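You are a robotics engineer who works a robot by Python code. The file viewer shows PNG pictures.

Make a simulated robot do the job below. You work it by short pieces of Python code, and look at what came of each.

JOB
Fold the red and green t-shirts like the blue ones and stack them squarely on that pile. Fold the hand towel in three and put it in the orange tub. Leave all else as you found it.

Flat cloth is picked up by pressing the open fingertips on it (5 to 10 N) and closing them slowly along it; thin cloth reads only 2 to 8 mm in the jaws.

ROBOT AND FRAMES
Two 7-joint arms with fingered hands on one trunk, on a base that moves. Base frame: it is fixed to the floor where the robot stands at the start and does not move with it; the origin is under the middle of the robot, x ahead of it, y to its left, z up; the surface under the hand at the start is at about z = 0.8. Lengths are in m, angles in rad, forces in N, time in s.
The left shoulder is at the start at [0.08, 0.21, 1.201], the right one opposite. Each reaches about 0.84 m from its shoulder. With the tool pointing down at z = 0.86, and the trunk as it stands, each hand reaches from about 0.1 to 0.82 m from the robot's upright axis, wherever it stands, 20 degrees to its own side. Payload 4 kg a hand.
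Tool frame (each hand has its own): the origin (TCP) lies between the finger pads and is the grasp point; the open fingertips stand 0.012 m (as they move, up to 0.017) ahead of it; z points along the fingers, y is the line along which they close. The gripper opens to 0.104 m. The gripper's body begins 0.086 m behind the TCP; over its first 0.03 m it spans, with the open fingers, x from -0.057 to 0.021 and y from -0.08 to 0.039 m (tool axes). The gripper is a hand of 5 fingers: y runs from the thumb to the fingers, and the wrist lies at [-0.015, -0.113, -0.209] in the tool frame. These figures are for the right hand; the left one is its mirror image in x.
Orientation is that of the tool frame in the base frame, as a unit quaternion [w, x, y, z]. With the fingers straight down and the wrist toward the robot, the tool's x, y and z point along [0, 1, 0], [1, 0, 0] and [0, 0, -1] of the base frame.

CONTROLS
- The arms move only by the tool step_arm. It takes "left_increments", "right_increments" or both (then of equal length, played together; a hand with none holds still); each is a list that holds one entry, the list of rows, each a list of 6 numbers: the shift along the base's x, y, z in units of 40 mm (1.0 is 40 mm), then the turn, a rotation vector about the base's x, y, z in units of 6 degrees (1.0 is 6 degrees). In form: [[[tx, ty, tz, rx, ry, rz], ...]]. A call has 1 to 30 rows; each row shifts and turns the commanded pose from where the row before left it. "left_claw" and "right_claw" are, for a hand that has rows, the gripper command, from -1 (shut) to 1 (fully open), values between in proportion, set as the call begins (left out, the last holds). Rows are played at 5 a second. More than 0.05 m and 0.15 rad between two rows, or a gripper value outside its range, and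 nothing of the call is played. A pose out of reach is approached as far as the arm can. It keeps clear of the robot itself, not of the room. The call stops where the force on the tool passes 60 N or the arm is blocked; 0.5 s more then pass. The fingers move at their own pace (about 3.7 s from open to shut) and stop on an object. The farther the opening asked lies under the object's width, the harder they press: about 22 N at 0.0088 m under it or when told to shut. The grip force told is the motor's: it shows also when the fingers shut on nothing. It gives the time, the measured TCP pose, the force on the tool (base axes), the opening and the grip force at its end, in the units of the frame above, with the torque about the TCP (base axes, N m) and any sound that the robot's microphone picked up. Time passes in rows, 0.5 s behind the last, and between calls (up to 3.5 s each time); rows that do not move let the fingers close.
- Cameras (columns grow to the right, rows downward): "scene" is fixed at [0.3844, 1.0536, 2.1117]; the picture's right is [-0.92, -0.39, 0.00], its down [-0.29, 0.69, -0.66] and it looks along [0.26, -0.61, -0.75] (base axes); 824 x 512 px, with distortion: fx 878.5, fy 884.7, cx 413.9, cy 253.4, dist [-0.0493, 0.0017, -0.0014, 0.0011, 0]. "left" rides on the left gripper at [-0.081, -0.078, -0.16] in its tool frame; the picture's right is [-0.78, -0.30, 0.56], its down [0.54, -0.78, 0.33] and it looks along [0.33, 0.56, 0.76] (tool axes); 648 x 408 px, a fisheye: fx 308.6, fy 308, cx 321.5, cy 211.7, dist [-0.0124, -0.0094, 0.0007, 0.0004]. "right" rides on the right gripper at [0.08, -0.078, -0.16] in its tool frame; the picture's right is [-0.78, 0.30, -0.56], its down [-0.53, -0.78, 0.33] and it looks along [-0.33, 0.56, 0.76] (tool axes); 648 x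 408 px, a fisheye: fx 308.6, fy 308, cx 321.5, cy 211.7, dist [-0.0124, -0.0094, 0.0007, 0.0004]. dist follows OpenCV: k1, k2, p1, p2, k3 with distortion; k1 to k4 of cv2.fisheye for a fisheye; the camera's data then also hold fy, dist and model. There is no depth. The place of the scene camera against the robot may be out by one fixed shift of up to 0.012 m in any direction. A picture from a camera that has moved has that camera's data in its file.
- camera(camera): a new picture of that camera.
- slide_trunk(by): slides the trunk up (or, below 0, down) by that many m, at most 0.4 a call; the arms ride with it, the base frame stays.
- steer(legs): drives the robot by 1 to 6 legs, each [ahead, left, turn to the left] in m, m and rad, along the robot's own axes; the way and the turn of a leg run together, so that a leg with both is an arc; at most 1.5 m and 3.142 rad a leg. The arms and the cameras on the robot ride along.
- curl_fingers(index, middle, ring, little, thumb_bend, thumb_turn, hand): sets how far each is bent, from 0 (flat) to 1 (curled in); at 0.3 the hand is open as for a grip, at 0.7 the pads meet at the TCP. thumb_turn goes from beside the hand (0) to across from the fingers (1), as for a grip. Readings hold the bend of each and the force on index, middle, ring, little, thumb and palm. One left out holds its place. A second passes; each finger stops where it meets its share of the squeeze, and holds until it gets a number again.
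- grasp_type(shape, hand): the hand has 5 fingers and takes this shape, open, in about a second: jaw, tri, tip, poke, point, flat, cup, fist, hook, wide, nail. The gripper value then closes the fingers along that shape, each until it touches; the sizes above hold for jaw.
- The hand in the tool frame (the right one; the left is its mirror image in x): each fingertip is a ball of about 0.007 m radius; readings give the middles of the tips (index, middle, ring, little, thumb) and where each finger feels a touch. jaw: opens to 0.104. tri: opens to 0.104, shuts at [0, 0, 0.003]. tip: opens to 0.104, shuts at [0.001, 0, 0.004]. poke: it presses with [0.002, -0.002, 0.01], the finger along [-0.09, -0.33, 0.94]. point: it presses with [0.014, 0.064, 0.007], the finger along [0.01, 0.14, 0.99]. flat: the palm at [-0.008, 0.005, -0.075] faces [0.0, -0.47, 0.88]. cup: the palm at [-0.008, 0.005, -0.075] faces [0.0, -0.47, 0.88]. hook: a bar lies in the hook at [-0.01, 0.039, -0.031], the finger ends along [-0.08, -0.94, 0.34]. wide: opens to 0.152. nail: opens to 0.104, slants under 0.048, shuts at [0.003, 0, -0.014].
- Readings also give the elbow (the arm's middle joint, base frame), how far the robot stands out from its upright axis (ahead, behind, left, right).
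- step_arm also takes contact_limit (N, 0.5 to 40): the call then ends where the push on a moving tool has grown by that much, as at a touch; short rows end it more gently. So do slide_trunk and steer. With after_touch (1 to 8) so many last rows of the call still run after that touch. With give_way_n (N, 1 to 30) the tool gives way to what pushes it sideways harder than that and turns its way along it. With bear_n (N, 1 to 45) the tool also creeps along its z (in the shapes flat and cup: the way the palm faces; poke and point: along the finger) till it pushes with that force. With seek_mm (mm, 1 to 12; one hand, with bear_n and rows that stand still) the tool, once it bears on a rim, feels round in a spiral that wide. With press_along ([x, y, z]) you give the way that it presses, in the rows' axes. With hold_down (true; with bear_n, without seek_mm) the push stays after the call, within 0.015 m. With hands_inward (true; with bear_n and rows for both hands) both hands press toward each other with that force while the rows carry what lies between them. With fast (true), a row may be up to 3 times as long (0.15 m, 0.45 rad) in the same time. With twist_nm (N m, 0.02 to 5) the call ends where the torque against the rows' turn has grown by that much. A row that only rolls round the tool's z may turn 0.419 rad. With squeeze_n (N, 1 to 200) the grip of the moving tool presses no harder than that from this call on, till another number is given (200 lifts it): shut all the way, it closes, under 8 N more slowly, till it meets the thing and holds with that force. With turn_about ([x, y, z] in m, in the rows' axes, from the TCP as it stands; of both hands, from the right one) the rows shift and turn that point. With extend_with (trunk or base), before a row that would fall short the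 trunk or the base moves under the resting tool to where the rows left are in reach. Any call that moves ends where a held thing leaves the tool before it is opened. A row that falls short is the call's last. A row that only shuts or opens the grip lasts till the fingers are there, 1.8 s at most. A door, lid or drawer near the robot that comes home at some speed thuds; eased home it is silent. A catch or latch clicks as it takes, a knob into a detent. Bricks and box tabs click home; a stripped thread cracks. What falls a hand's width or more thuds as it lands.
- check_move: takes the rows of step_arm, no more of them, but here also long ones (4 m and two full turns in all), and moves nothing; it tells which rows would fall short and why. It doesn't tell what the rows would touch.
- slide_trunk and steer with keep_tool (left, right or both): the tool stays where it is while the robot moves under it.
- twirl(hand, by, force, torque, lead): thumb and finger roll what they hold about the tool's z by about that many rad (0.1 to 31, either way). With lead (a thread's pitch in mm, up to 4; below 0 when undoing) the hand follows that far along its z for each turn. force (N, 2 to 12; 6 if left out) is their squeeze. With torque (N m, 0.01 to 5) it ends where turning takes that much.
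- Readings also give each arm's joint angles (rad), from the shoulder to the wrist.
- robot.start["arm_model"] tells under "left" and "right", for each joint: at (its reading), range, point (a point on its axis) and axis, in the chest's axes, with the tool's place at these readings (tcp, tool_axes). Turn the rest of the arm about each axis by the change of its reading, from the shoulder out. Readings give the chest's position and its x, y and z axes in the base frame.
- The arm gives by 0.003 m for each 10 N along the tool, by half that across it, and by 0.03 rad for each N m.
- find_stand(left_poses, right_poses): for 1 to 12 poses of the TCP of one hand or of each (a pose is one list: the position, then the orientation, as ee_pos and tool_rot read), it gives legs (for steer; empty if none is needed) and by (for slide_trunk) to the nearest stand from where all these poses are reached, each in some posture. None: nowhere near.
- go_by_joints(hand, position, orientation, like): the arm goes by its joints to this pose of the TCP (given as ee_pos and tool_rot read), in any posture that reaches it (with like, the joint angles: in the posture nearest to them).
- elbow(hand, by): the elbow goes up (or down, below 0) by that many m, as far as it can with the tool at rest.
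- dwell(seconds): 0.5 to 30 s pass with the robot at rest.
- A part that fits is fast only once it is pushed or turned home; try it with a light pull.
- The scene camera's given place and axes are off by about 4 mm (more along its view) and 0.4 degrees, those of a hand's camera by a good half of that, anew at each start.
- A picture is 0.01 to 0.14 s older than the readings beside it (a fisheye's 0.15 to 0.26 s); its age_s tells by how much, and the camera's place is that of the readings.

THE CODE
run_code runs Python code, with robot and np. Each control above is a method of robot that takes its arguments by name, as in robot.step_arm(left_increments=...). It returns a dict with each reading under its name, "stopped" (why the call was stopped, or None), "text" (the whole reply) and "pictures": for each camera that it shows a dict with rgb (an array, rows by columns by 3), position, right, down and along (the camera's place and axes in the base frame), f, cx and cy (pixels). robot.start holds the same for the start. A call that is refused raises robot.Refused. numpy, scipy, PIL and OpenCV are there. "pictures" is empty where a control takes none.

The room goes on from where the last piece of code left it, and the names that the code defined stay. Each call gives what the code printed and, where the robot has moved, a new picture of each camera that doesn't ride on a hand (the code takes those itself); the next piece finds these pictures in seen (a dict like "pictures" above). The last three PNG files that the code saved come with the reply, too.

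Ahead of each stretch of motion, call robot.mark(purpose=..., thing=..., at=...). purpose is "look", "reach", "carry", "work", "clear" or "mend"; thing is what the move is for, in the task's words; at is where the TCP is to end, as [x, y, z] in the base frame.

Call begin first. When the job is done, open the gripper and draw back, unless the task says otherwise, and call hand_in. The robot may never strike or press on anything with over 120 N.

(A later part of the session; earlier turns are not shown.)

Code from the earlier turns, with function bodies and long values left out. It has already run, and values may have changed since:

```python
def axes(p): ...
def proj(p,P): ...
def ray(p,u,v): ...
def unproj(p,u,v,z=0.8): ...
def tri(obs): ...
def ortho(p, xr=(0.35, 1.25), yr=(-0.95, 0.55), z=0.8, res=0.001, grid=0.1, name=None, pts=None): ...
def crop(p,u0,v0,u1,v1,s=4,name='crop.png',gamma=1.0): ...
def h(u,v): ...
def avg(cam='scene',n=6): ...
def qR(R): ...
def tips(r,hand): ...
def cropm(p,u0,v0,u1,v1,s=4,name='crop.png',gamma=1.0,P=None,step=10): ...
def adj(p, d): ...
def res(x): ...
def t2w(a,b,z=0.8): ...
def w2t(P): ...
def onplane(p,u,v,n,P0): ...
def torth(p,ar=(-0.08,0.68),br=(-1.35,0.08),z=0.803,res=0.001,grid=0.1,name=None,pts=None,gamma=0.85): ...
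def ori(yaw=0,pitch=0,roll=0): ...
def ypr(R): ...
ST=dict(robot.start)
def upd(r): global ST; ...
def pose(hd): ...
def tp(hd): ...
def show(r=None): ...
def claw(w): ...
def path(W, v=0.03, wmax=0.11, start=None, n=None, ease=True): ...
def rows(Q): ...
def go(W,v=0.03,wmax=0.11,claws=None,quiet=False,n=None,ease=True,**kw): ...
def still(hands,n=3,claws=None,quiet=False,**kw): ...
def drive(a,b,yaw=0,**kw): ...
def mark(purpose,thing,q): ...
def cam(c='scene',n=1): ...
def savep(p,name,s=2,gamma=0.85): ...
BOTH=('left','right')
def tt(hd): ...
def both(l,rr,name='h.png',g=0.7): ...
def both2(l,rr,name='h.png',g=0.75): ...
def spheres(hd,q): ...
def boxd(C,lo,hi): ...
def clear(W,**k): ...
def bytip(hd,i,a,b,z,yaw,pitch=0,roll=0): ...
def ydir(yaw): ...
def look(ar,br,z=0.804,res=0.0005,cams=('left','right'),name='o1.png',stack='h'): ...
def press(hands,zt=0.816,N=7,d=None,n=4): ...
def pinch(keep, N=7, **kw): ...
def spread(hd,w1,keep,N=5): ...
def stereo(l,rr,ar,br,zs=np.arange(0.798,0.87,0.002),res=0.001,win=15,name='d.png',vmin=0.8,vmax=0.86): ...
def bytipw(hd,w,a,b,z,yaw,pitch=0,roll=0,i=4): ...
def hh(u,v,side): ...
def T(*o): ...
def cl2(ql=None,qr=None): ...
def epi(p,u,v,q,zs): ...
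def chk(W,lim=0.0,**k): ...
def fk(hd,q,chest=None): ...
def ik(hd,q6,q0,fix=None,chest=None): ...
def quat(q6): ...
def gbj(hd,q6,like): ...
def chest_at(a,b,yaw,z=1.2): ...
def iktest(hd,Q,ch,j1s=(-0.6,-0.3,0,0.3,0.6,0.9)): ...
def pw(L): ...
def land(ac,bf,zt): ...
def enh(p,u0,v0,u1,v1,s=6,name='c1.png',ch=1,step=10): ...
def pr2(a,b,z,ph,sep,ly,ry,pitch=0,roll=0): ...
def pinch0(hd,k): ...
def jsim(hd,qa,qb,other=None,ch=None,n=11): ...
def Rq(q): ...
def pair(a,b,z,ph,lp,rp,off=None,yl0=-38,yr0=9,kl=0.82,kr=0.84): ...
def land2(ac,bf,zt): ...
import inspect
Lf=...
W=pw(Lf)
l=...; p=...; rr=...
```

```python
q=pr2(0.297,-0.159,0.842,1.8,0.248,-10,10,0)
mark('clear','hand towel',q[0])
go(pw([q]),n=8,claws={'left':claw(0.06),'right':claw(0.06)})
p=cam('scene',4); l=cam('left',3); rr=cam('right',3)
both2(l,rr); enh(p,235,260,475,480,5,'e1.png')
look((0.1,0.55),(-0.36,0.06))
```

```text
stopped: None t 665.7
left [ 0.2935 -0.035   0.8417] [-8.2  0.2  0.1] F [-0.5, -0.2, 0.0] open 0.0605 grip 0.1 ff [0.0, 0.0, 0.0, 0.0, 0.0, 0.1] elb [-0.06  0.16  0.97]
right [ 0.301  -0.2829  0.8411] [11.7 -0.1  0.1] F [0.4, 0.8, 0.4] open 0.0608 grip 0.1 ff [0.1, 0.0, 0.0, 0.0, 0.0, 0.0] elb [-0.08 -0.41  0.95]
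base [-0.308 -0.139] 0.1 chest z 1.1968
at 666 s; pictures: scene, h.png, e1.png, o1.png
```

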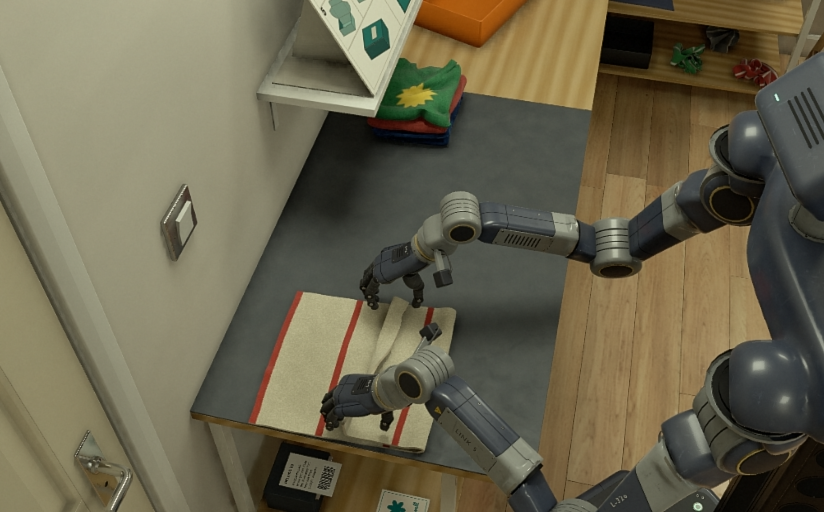

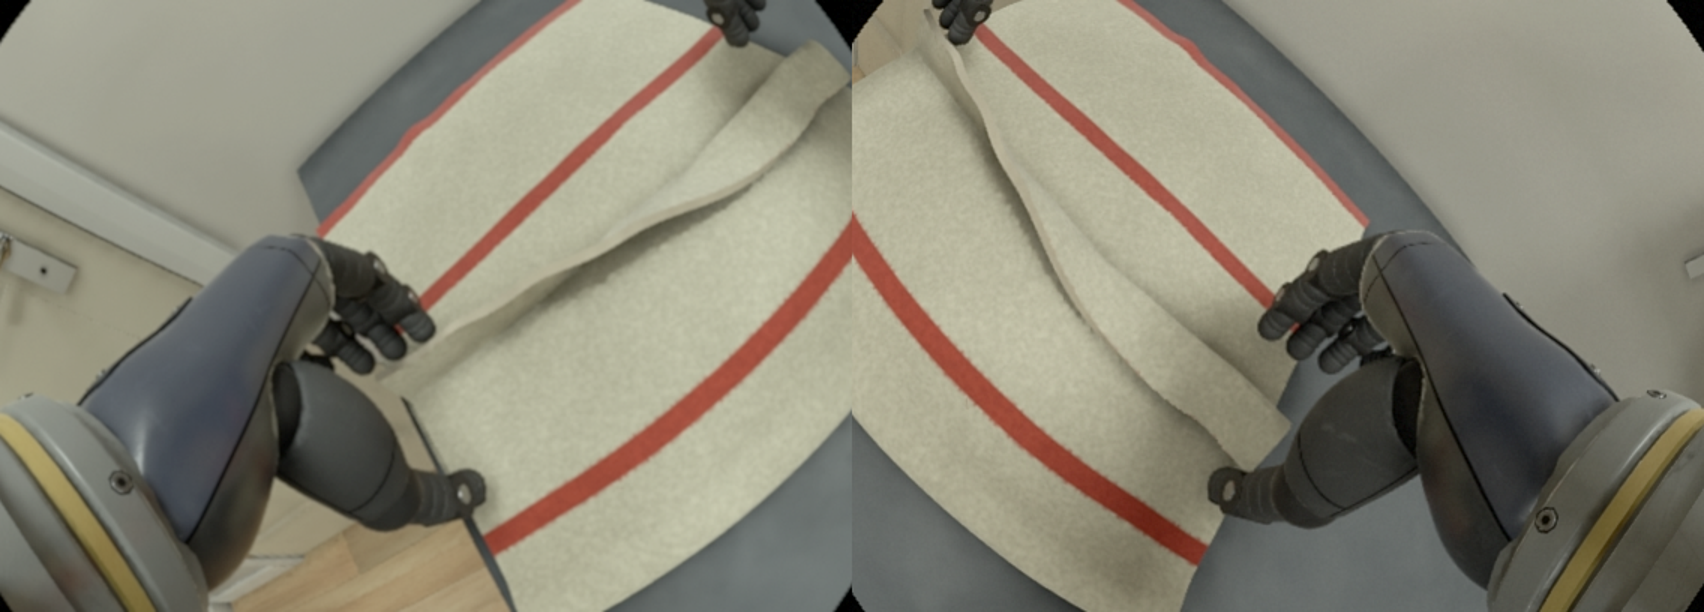

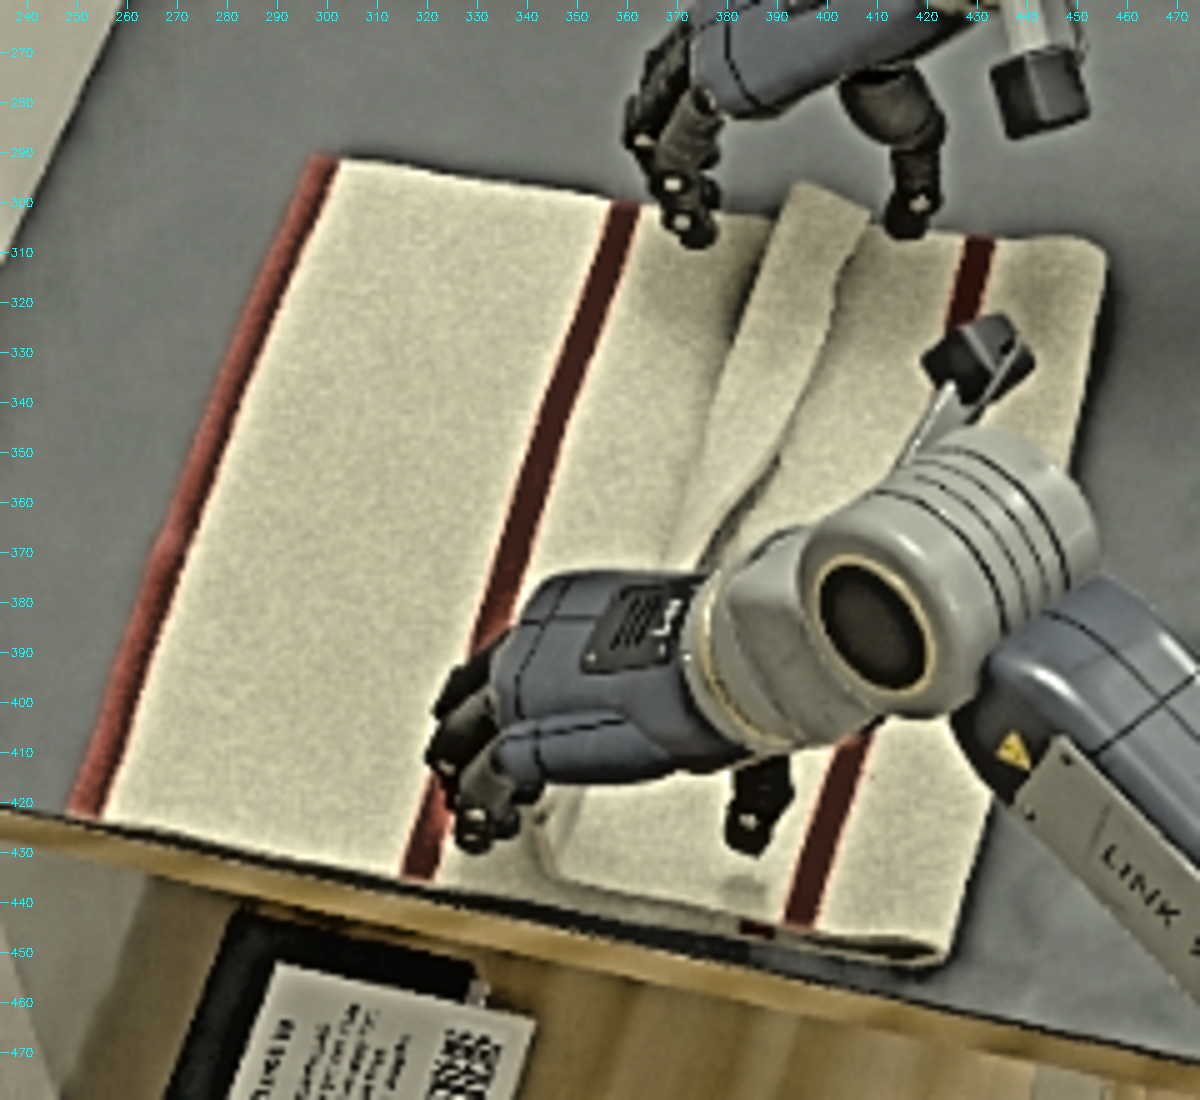

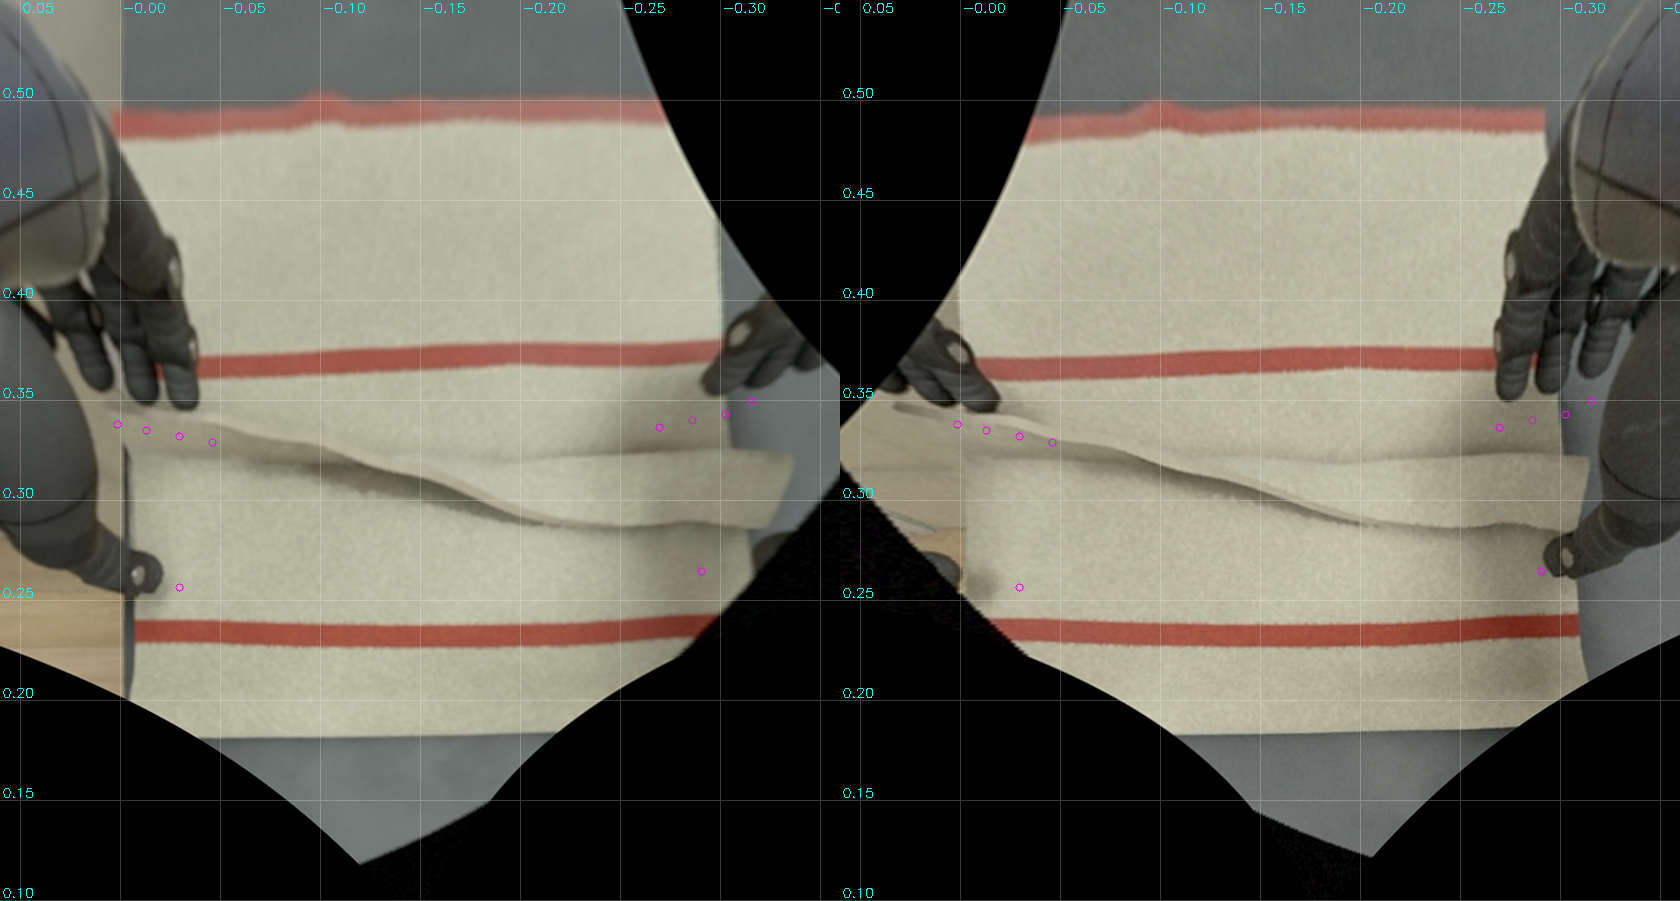

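```python
enh(rr,230,220,360,350,7,'e2.png'); enh(l,520,10,630,100,8,'e3.png'); enh(p,370,280,440,330,12,'e1.png')
print(tt('right').round(3)); print(tt('left').round(3))
```

```text
[[ 0.336 -0.269  0.837]
 [ 0.34  -0.286  0.837]
 [ 0.343 -0.303  0.841]
 [ 0.349 -0.315  0.853]
 [ 0.264 -0.291  0.838]]
[[ 0.329 -0.046  0.838]
 [ 0.332 -0.029  0.838]
 [ 0.335 -0.013  0.842]
 [ 0.338  0.002  0.853]
 [ 0.256 -0.03   0.839]]
at 666 s; pictures: e2.png, e3.png, e1.png
```

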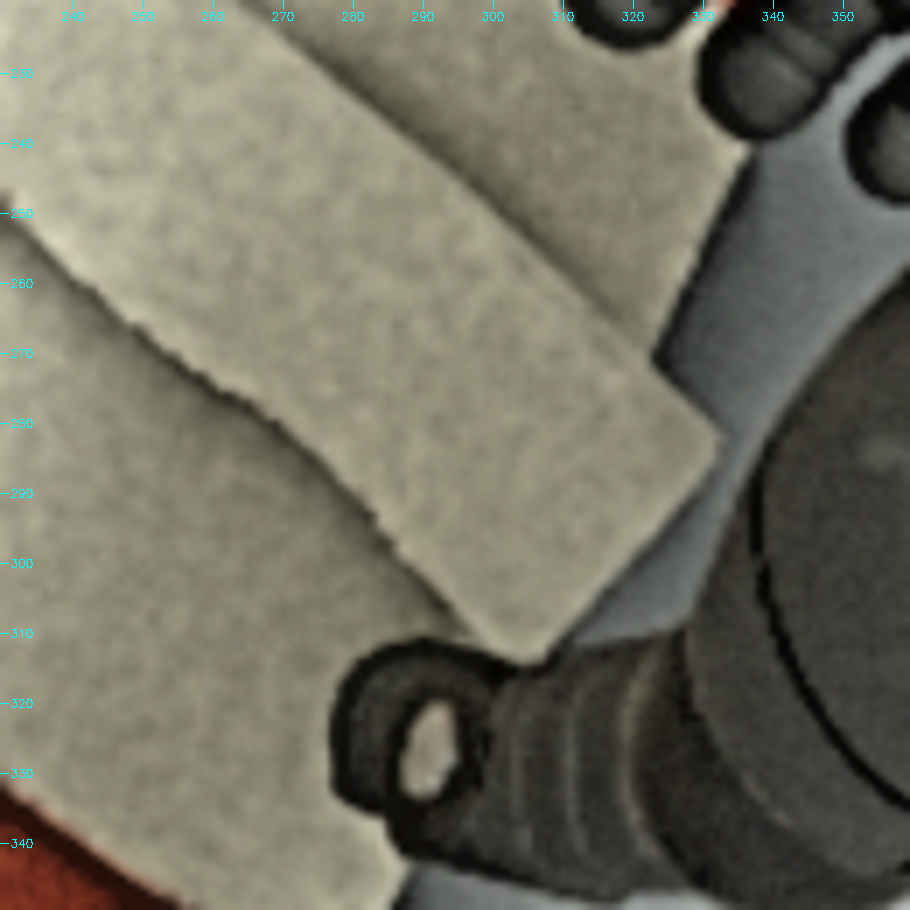

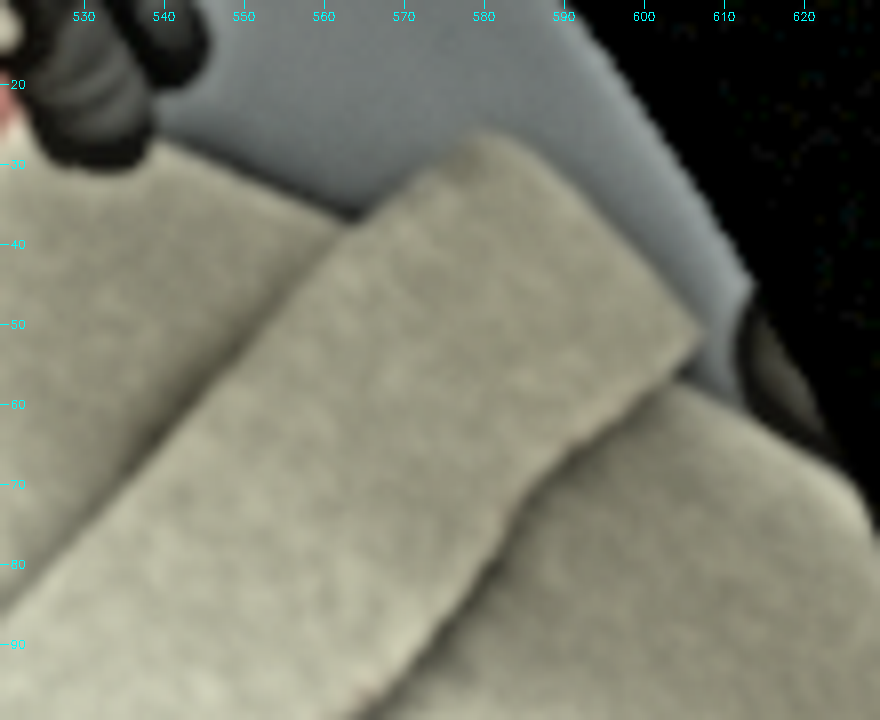

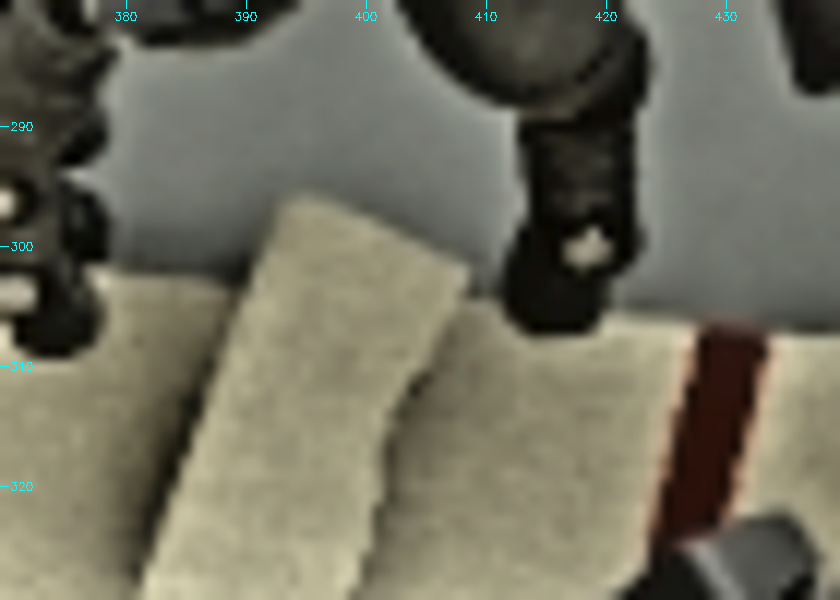

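```python
print('corner',T((rr,305,315),(l,607,51),(p,408.5,302)))
print('roll end',T((rr,332,283),(l,580,26),(p,394,296)))
print('edge bump',T((rr,270,281),(l,584,73)))
print('stripe4 R',T((rr,((1203-852)/1.5+40),553/1.5),(p,430.5,307)))
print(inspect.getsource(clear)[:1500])
```

```text
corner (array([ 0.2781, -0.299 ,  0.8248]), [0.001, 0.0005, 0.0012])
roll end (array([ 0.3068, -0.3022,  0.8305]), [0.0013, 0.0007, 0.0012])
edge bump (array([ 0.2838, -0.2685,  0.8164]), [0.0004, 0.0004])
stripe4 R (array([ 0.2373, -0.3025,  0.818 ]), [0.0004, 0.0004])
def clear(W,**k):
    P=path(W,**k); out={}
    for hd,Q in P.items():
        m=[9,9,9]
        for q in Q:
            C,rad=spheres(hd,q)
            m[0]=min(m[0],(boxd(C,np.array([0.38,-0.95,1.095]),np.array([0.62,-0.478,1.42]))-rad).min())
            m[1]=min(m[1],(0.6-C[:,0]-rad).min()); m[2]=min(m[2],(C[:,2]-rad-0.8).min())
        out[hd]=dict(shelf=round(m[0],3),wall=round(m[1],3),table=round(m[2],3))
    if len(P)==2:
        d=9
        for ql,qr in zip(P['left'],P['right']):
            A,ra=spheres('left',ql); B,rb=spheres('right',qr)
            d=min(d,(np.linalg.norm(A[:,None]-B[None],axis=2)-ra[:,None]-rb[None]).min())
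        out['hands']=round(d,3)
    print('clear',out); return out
at 666 s; pictures: none, as the robot has not moved
```

```python
W={'left':[(0.305,-0.035,0.838,-8,0,0),(0.345,-0.034,0.830,-8,1,0),(0.385,-0.032,0.830,-8,3,0),(0.400,-0.030,0.848,-8,4,0)],
   'right':[(0.303,-0.281,0.826,11.7,0,0),(0.345,-0.280,0.825,11.7,1,0),(0.388,-0.278,0.826,11.7,3,0),(0.407,-0.274,0.848,11.7,4,0)]}
if chk(W,v=0.012):
    mark('work','hand towel',W['right'][-1])
    go(W,v=0.012)
    p=cam('scene',4); l=cam('left',3); rr=cam('right',3)
    both2(l,rr); enh(p,235,260,475,480,5,'e1.png')
    look((0.15,0.58),(-0.36,0.06))
```

```text
clear {'left': {'shelf': np.float64(0.369), 'wall': np.float64(0.132), 'table': np.float64(0.015)}, 'right': {'shelf': np.float64(0.13), 'wall': np.float64(0.124), 'table': np.float64(0.01)}, 'hands': np.float64(0.056)}
13 rows: every row is in reach
stopped: None t 669.2
left [ 0.3994 -0.0298  0.8475] [-8.2  3.7  0.2] F [1.1, -1.1, -1.4] open 0.0601 grip 0.0 ff [0.0, 0.0, 0.0, 0.0, 0.1, 0.1] elb [0.   0.13 1.02]
right [ 0.4071 -0.2741  0.8482] [12.   3.8 -0.1] F [-1.3, -1.4, -0.2] open 0.0608 grip 0.1 ff [0.0, 0.0, 0.0, 0.1, 0.0, 0.0] elb [-0.   -0.4   1.01]
base [-0.308 -0.139] 0.1 chest z 1.1968
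at 669 s; pictures: scene, h.png, e1.png, o1.png
```

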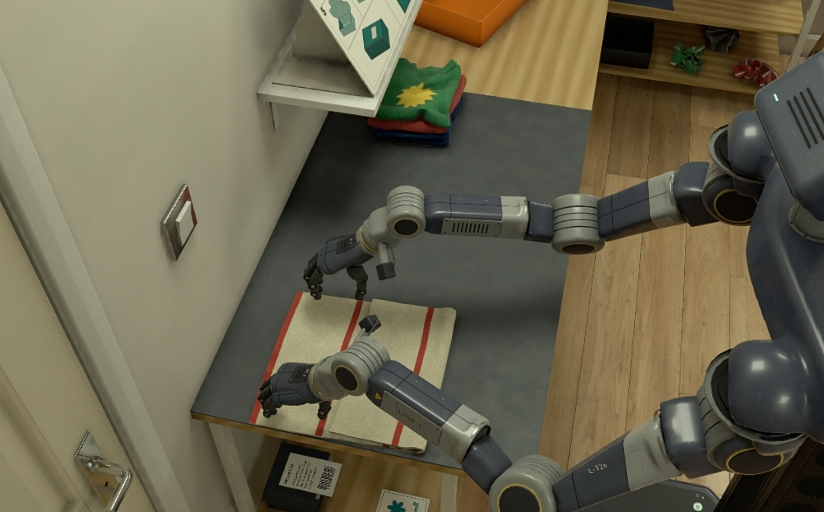

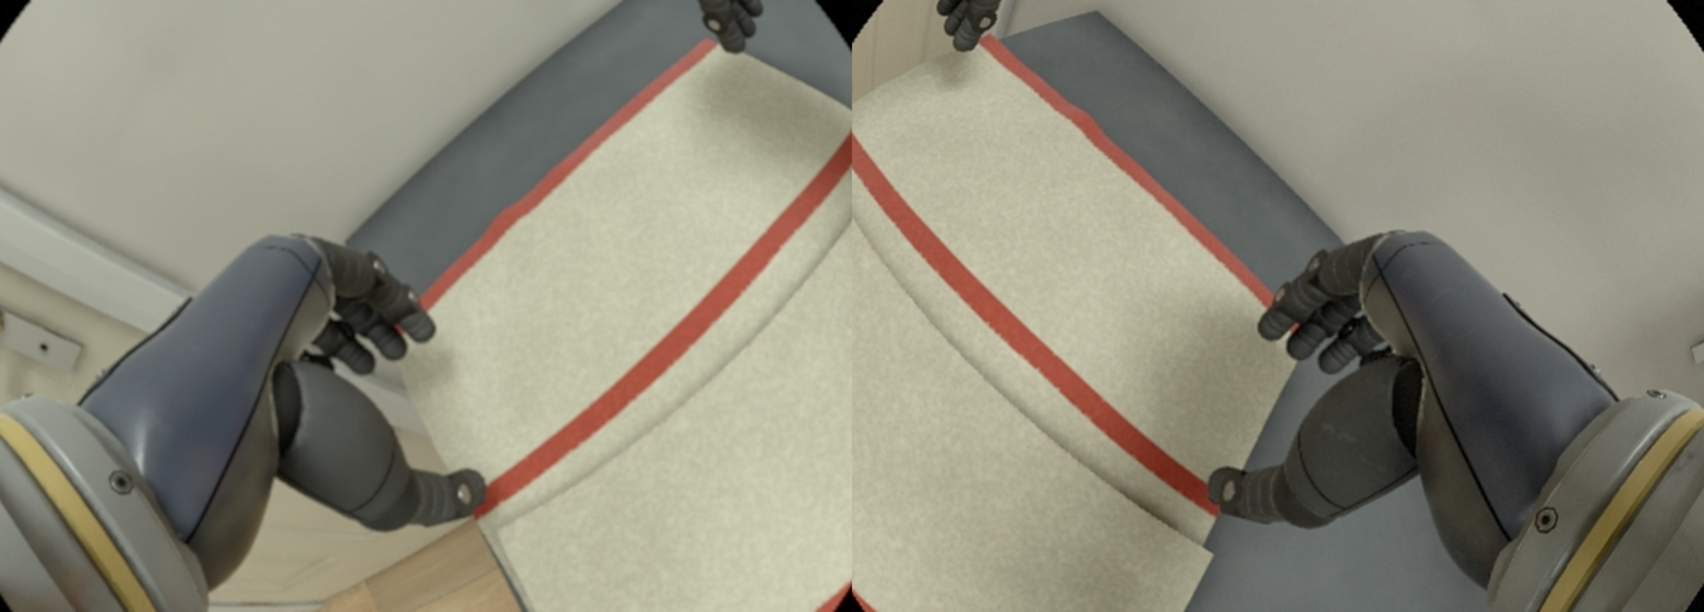

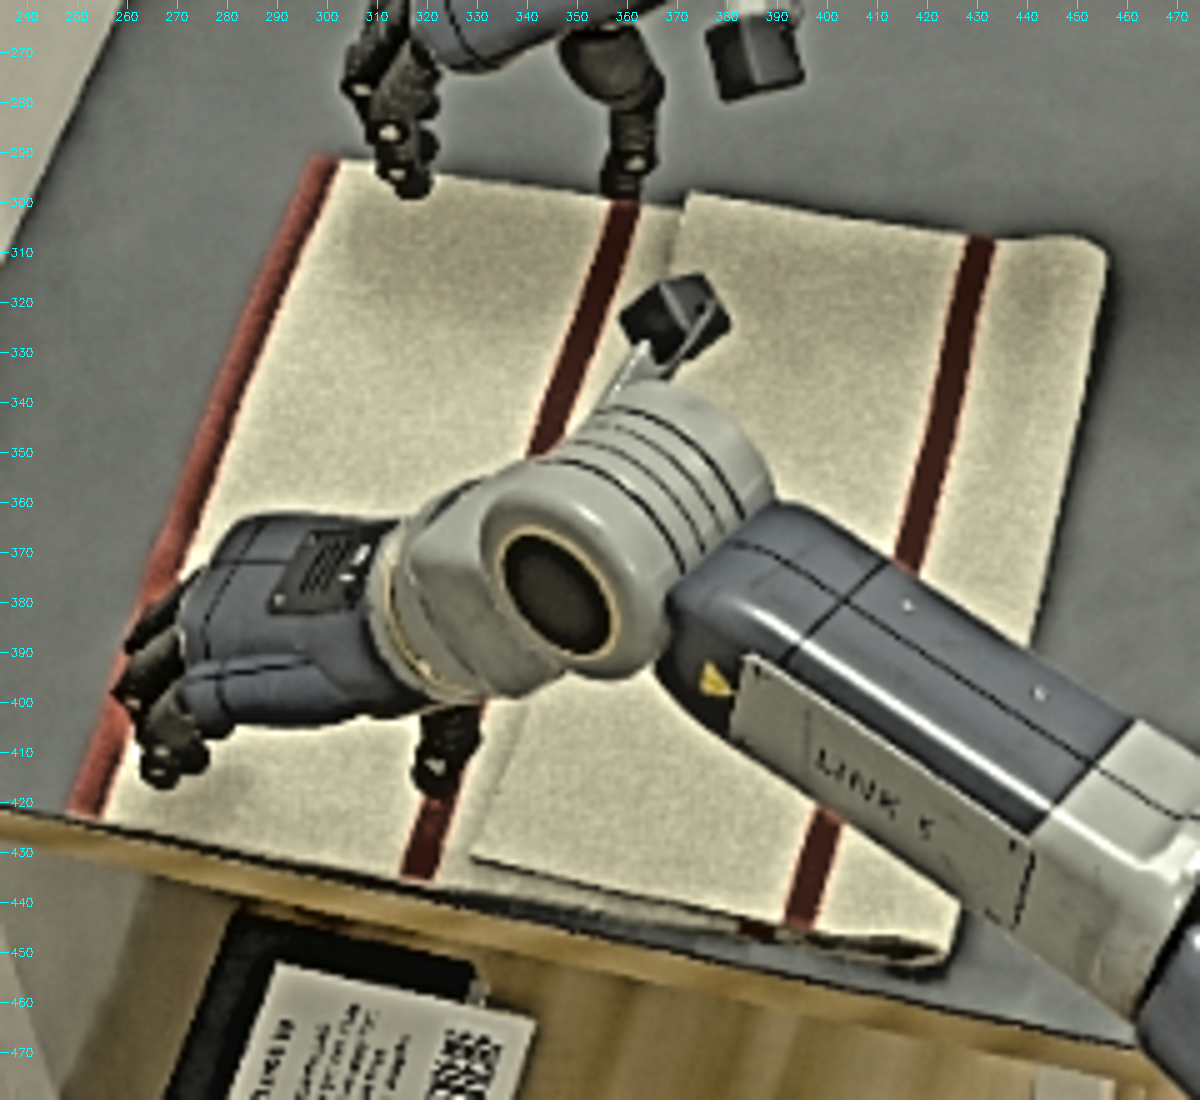

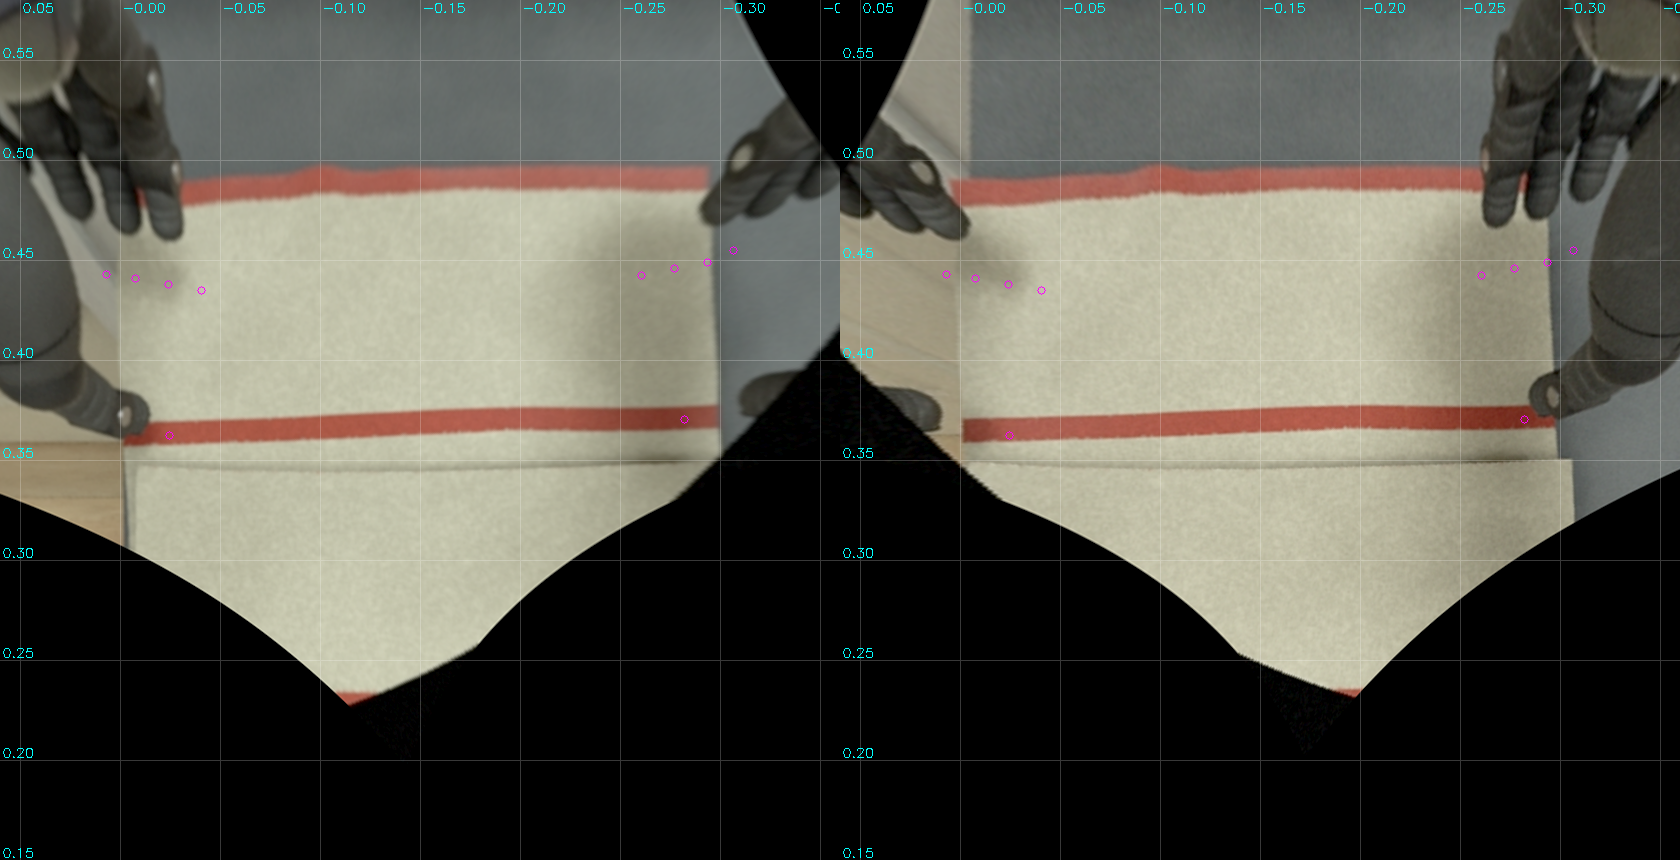

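```python
ql=(0.458,-0.029,0.826,-8,0,0); qr=(0.466,-0.269,0.826,11.8,0,0)
mark('reach','hand towel',ql)
drive(-0.250,-0.139,0)
W={'left':[ql],'right':[qr]}
if chk(W):
    go(W,n=4,claws={'left':claw(0.04),'right':claw(0.04)})
    print(tt('left').round(3)); print(tt('right').round(3))
    l=cam('left',3); rr=cam('right',3); both2(l,rr)
    look([(0.36,0.56),(0.36,0.56)],[(-0.14,0.06),(-0.36,-0.16)],res=0.0003)
```

```text
stopped: None t 670.8
left [ 0.4564 -0.0308  0.8478] [-8.2  3.6  0.2] F [0.3, -0.6, -0.4] open 0.0605 grip 0.1 ff [0.0, 0.1, 0.0, 0.0, 0.0, 0.1] elb [0.06 0.13 1.02]
right [ 0.4639 -0.2749  0.8482] [11.8  3.8 -0.1] F [-1.6, 0.3, -0.2] open 0.0608 grip 0.0 ff [0.0, 0.0, 0.0, 0.1, 0.0, 0.1] elb [ 0.05 -0.4   1.01]
base [-0.254 -0.138] -0.3 chest z 1.1968
clear {'left': {'shelf': np.float64(0.361), 'wall': np.float64(0.07), 'table': np.float64(0.011)}, 'right': {'shelf': np.float64(0.108), 'wall': np.float64(0.062), 'table': np.float64(0.011)}, 'hands': np.float64(0.049)}
1 rows: every row is in reach
stopped: None t 672.2
left [ 0.4578 -0.029   0.8263] [-7.8  0.2 -0.2] F [-0.8, -0.5, -0.1] open 0.0403 grip 0.1 ff [0.0, 0.0, 0.0, 0.0, 0.1, 0.1] elb [0.07 0.12 1.02]
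right [ 0.4659 -0.2693  0.8256] [11.9 -0.1 -0.1] F [0.7, 0.0, -0.5] open 0.0375 grip 0.0 ff [0.0, 0.1, 0.1, 0.1, 0.1, 0.0] elb [ 0.06 -0.38  1.02]
base [-0.254 -0.138] -0.3 chest z 1.1968
[[ 0.484 -0.039  0.822]
 [ 0.486 -0.022  0.822]
 [ 0.489 -0.005  0.826]
 [ 0.493  0.009  0.838]
 [ 0.43  -0.025  0.823]]
[[ 0.492 -0.258  0.822]
 [ 0.495 -0.274  0.82 ]
 [ 0.498 -0.291  0.826]
 [ 0.504 -0.304  0.838]
 [ 0.44  -0.275  0.823]]
at 672 s; pictures: scene, h.png, o1.png
```

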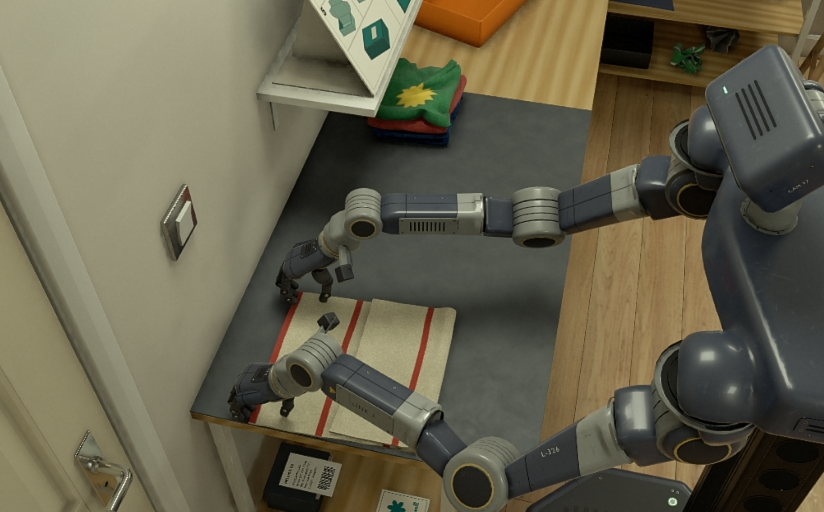

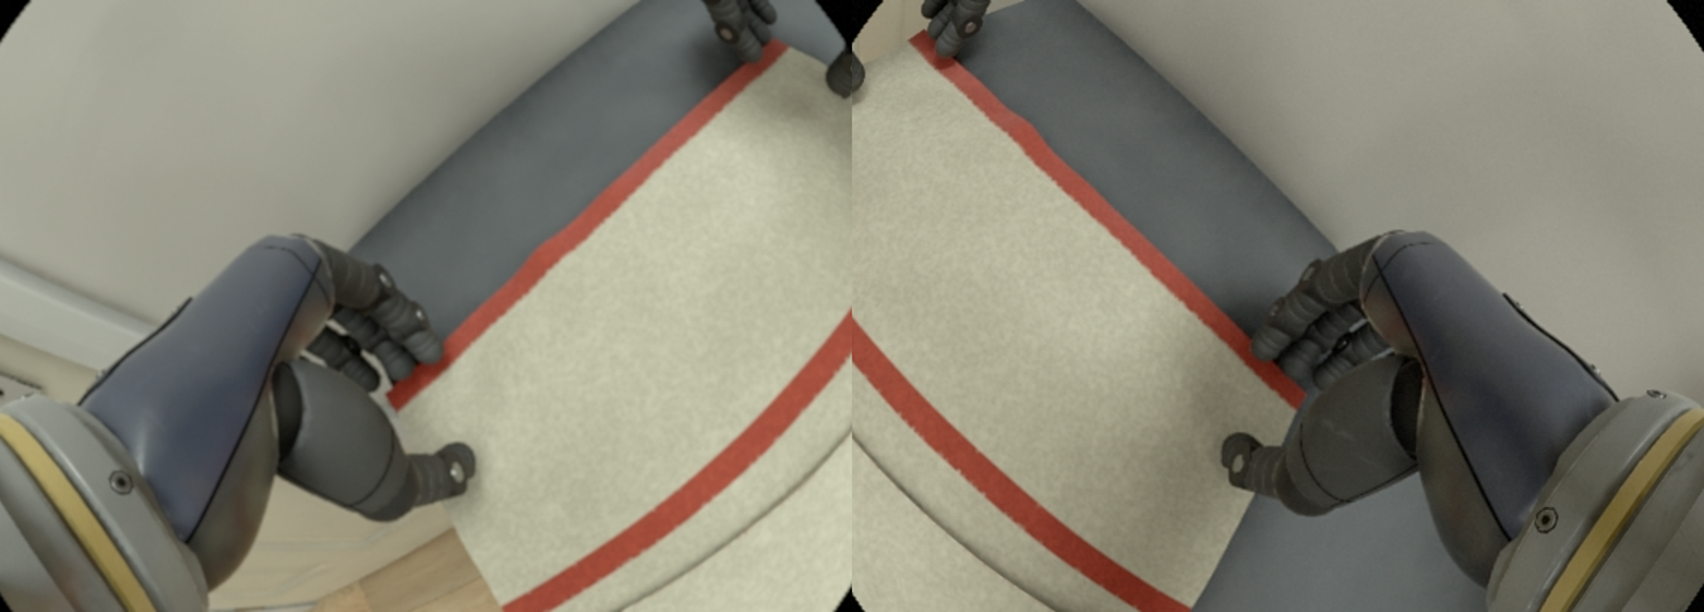

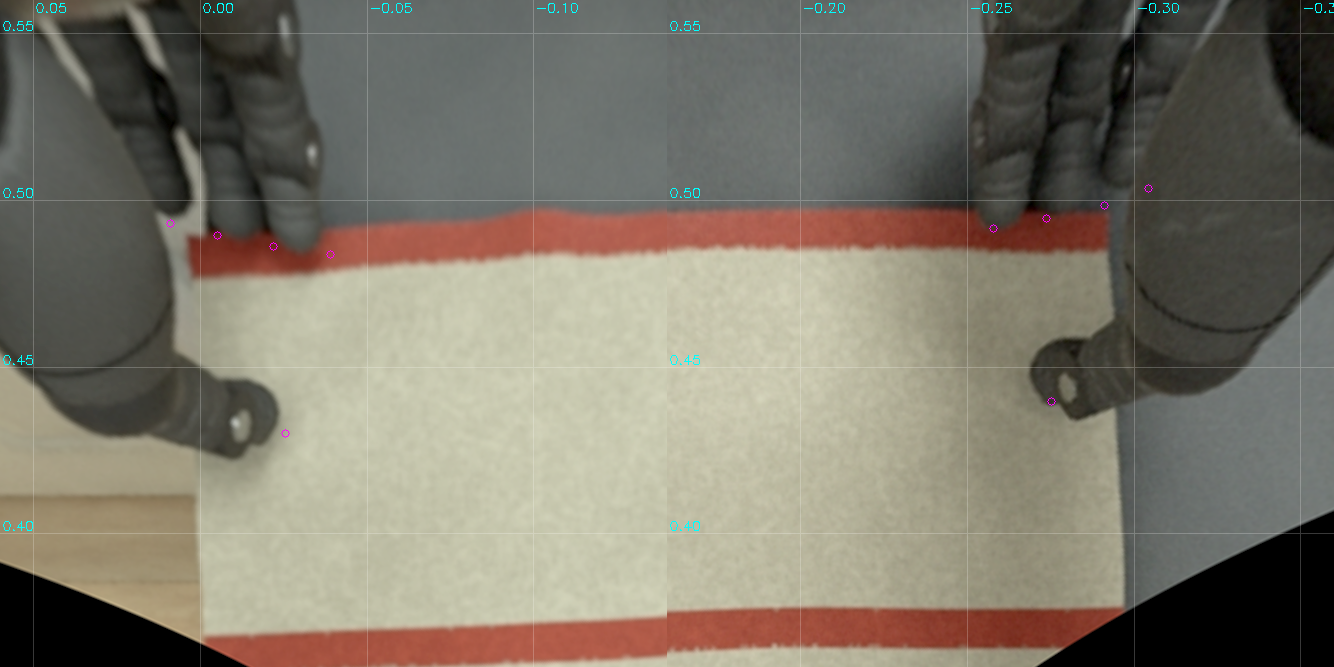

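```python
mark('reach','hand towel',(0.44,-0.028,0.814))
r=press(BOTH,0.816,7,d={'left':(-0.001,0.0),'right':(-0.002,0.002)},n=4); show(r)
r=pinch({'left':-1,'right':-1},7)
l=cam('left',3); rr=cam('right',3); both2(l,rr)
p=cam('scene',4); enh(p,235,260,475,480,5,'e1.png')
```

```text
stopped: None t 673.6
left [ 0.4575 -0.0291  0.8144] [-7.9  0.4 -0.2] F [-0.8, -0.1, 8.7] open 0.0397 grip 0.1 ff [0.0, 0.0, 0.0, 0.0, 0.0, 0.0] elb [0.07 0.12 1.02]
right [ 0.4644 -0.2665  0.8139] [11.9  0.2 -0.1] F [0.3, -0.9, 8.3] open 0.0412 grip 0.0 ff [0.1, 0.0, 0.1, 0.1, 0.1, 0.0] elb [ 0.06 -0.38  1.02]
base [-0.254 -0.138] -0.3 chest z 1.1969
stopped: None t 676.1
left [ 0.4382 -0.0281  0.8157] [-8.1  0.3 -0. ] F [1.7, -2.2, 7.8] open 0.0 grip 22.3 ff [0.0, 0.0, 0.0, 0.1, 0.1, 0.1] elb [0.05 0.13 1.01]
right [ 0.4445 -0.2699  0.8146] [11.9  0.3  0. ] F [-0.8, -0.9, 8.0] open 0.0 grip 22.0 ff [0.1, 0.1, 0.0, 0.0, 0.1, 0.0] elb [ 0.05 -0.39  1.  ]
base [-0.254 -0.138] -0.3 chest z 1.1969
at 676 s; pictures: scene, h.png, e1.png
```

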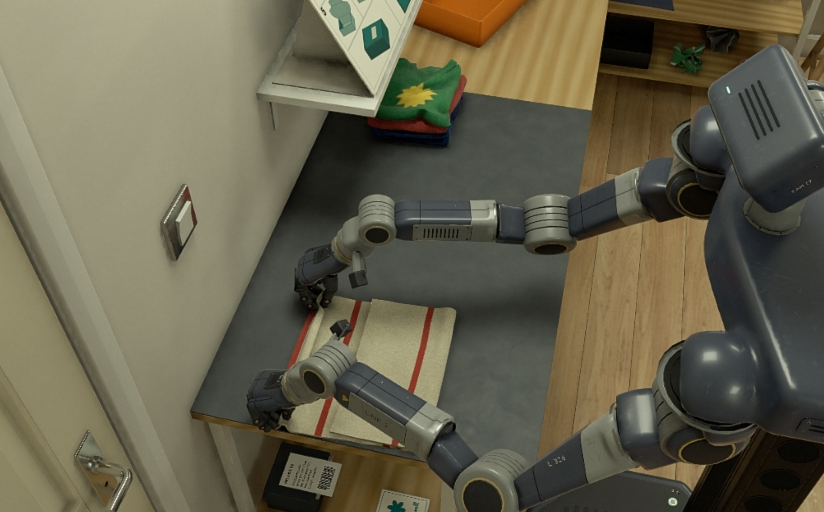

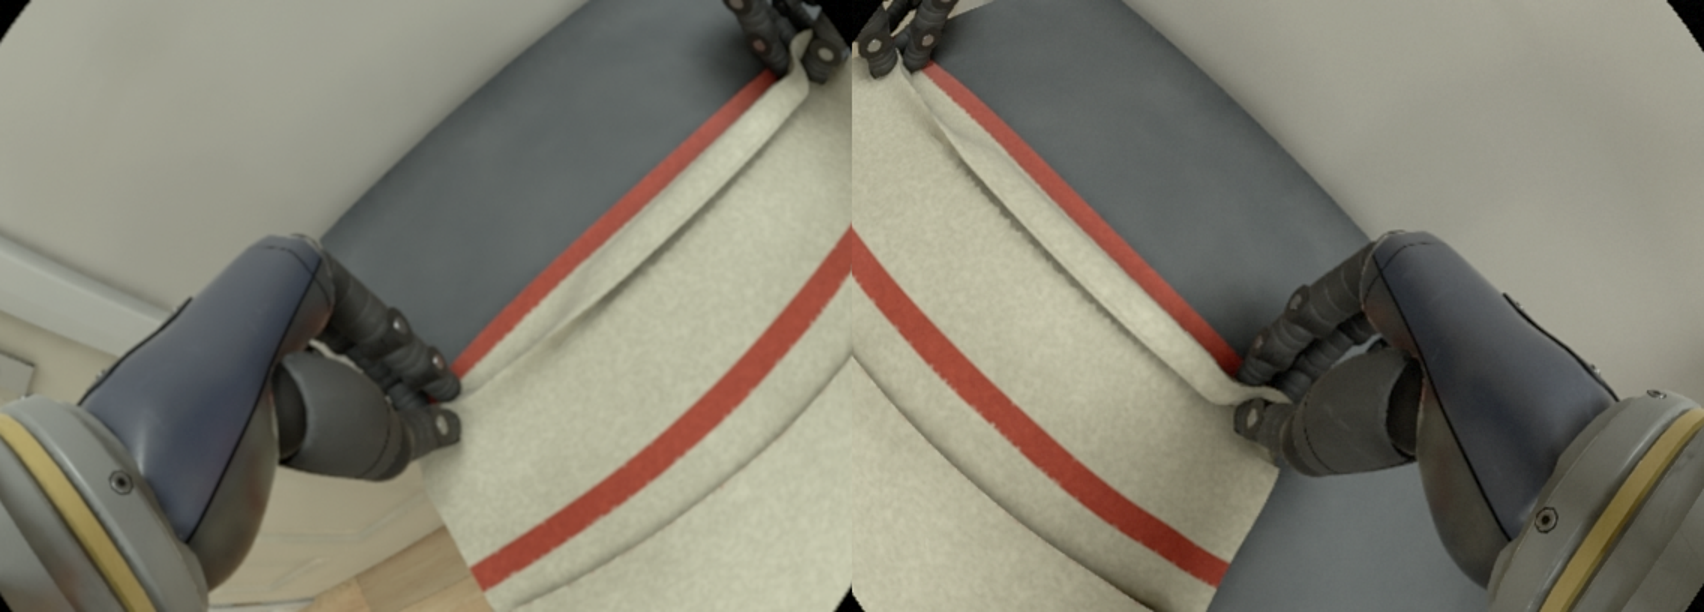

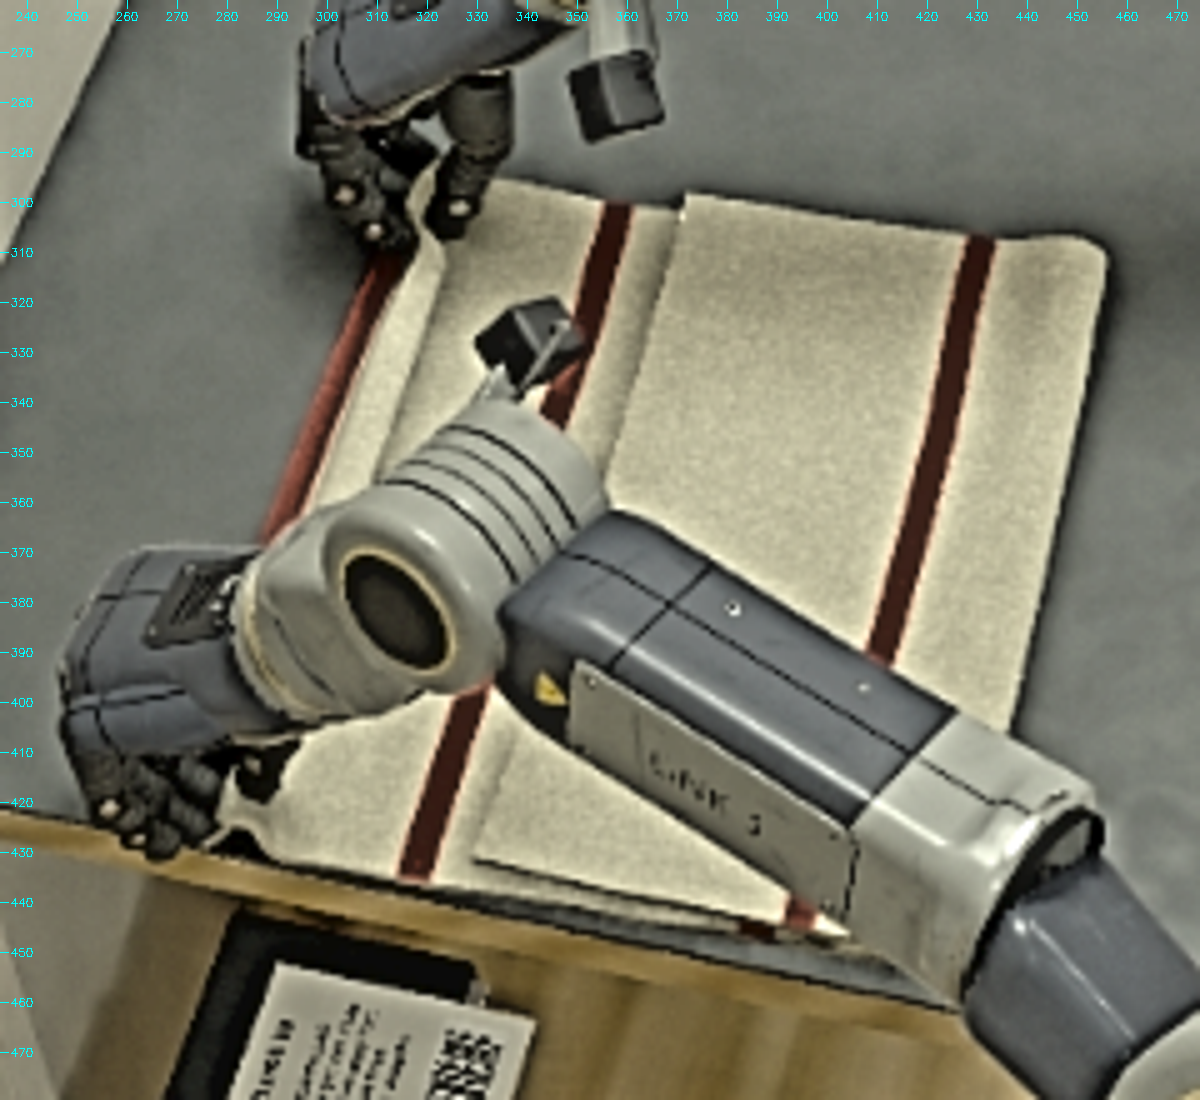

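```python
W={'left':[(0.430,-0.029,0.858,-8,0,0),(0.387,-0.031,0.898,-8,0,0),(0.335,-0.033,0.907,-8,0,0),(0.282,-0.035,0.885,-8,0,0),(0.245,-0.036,0.848,-8,0,0)],
   'right':[(0.436,-0.271,0.860,12,0,0),(0.390,-0.273,0.903,12,0,0),(0.334,-0.275,0.913,12,0,0),(0.278,-0.277,0.889,12,0,0),(0.240,-0.278,0.848,12,0,0)]}
if chk(W,v=0.016):
    mark('work','hand towel',W['left'][-1])
    go(W,v=0.016)
    p=cam('scene',4); l=cam('left',3); rr=cam('right',3)
    both2(l,rr); enh(p,290,260,500,480,5,'e1.png')
    look((0.1,0.45),(-0.36,0.06),z=0.81)
```

```text
clear {'left': {'shelf': np.float64(0.357), 'wall': np.float64(0.09), 'table': np.float64(0.001)}, 'right': {'shelf': np.float64(0.113), 'wall': np.float64(0.084), 'table': np.float64(-0.0)}, 'hands': np.float64(0.052)}
21 rows: every row is in reach
stopped: None t 681.0
left [ 0.244  -0.0345  0.8424] [-7.9 -0.1  0.1] F [0.2, -1.2, 1.0] open 0.0 grip 22.1 ff [0.0, 0.0, 0.0, 0.0, 0.0, 0.1] elb [-0.09  0.15  0.92]
right [ 0.239  -0.2789  0.8422] [11.9 -0.   0. ] F [0.2, -0.3, 0.5] open 0.0 grip 21.5 ff [0.0, 0.0, 0.0, 0.1, 0.1, 0.1] elb [-0.12 -0.39  0.9 ]
base [-0.254 -0.138] -0.3 chest z 1.1968
at 681 s; pictures: scene, h.png, e1.png, o1.png
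```

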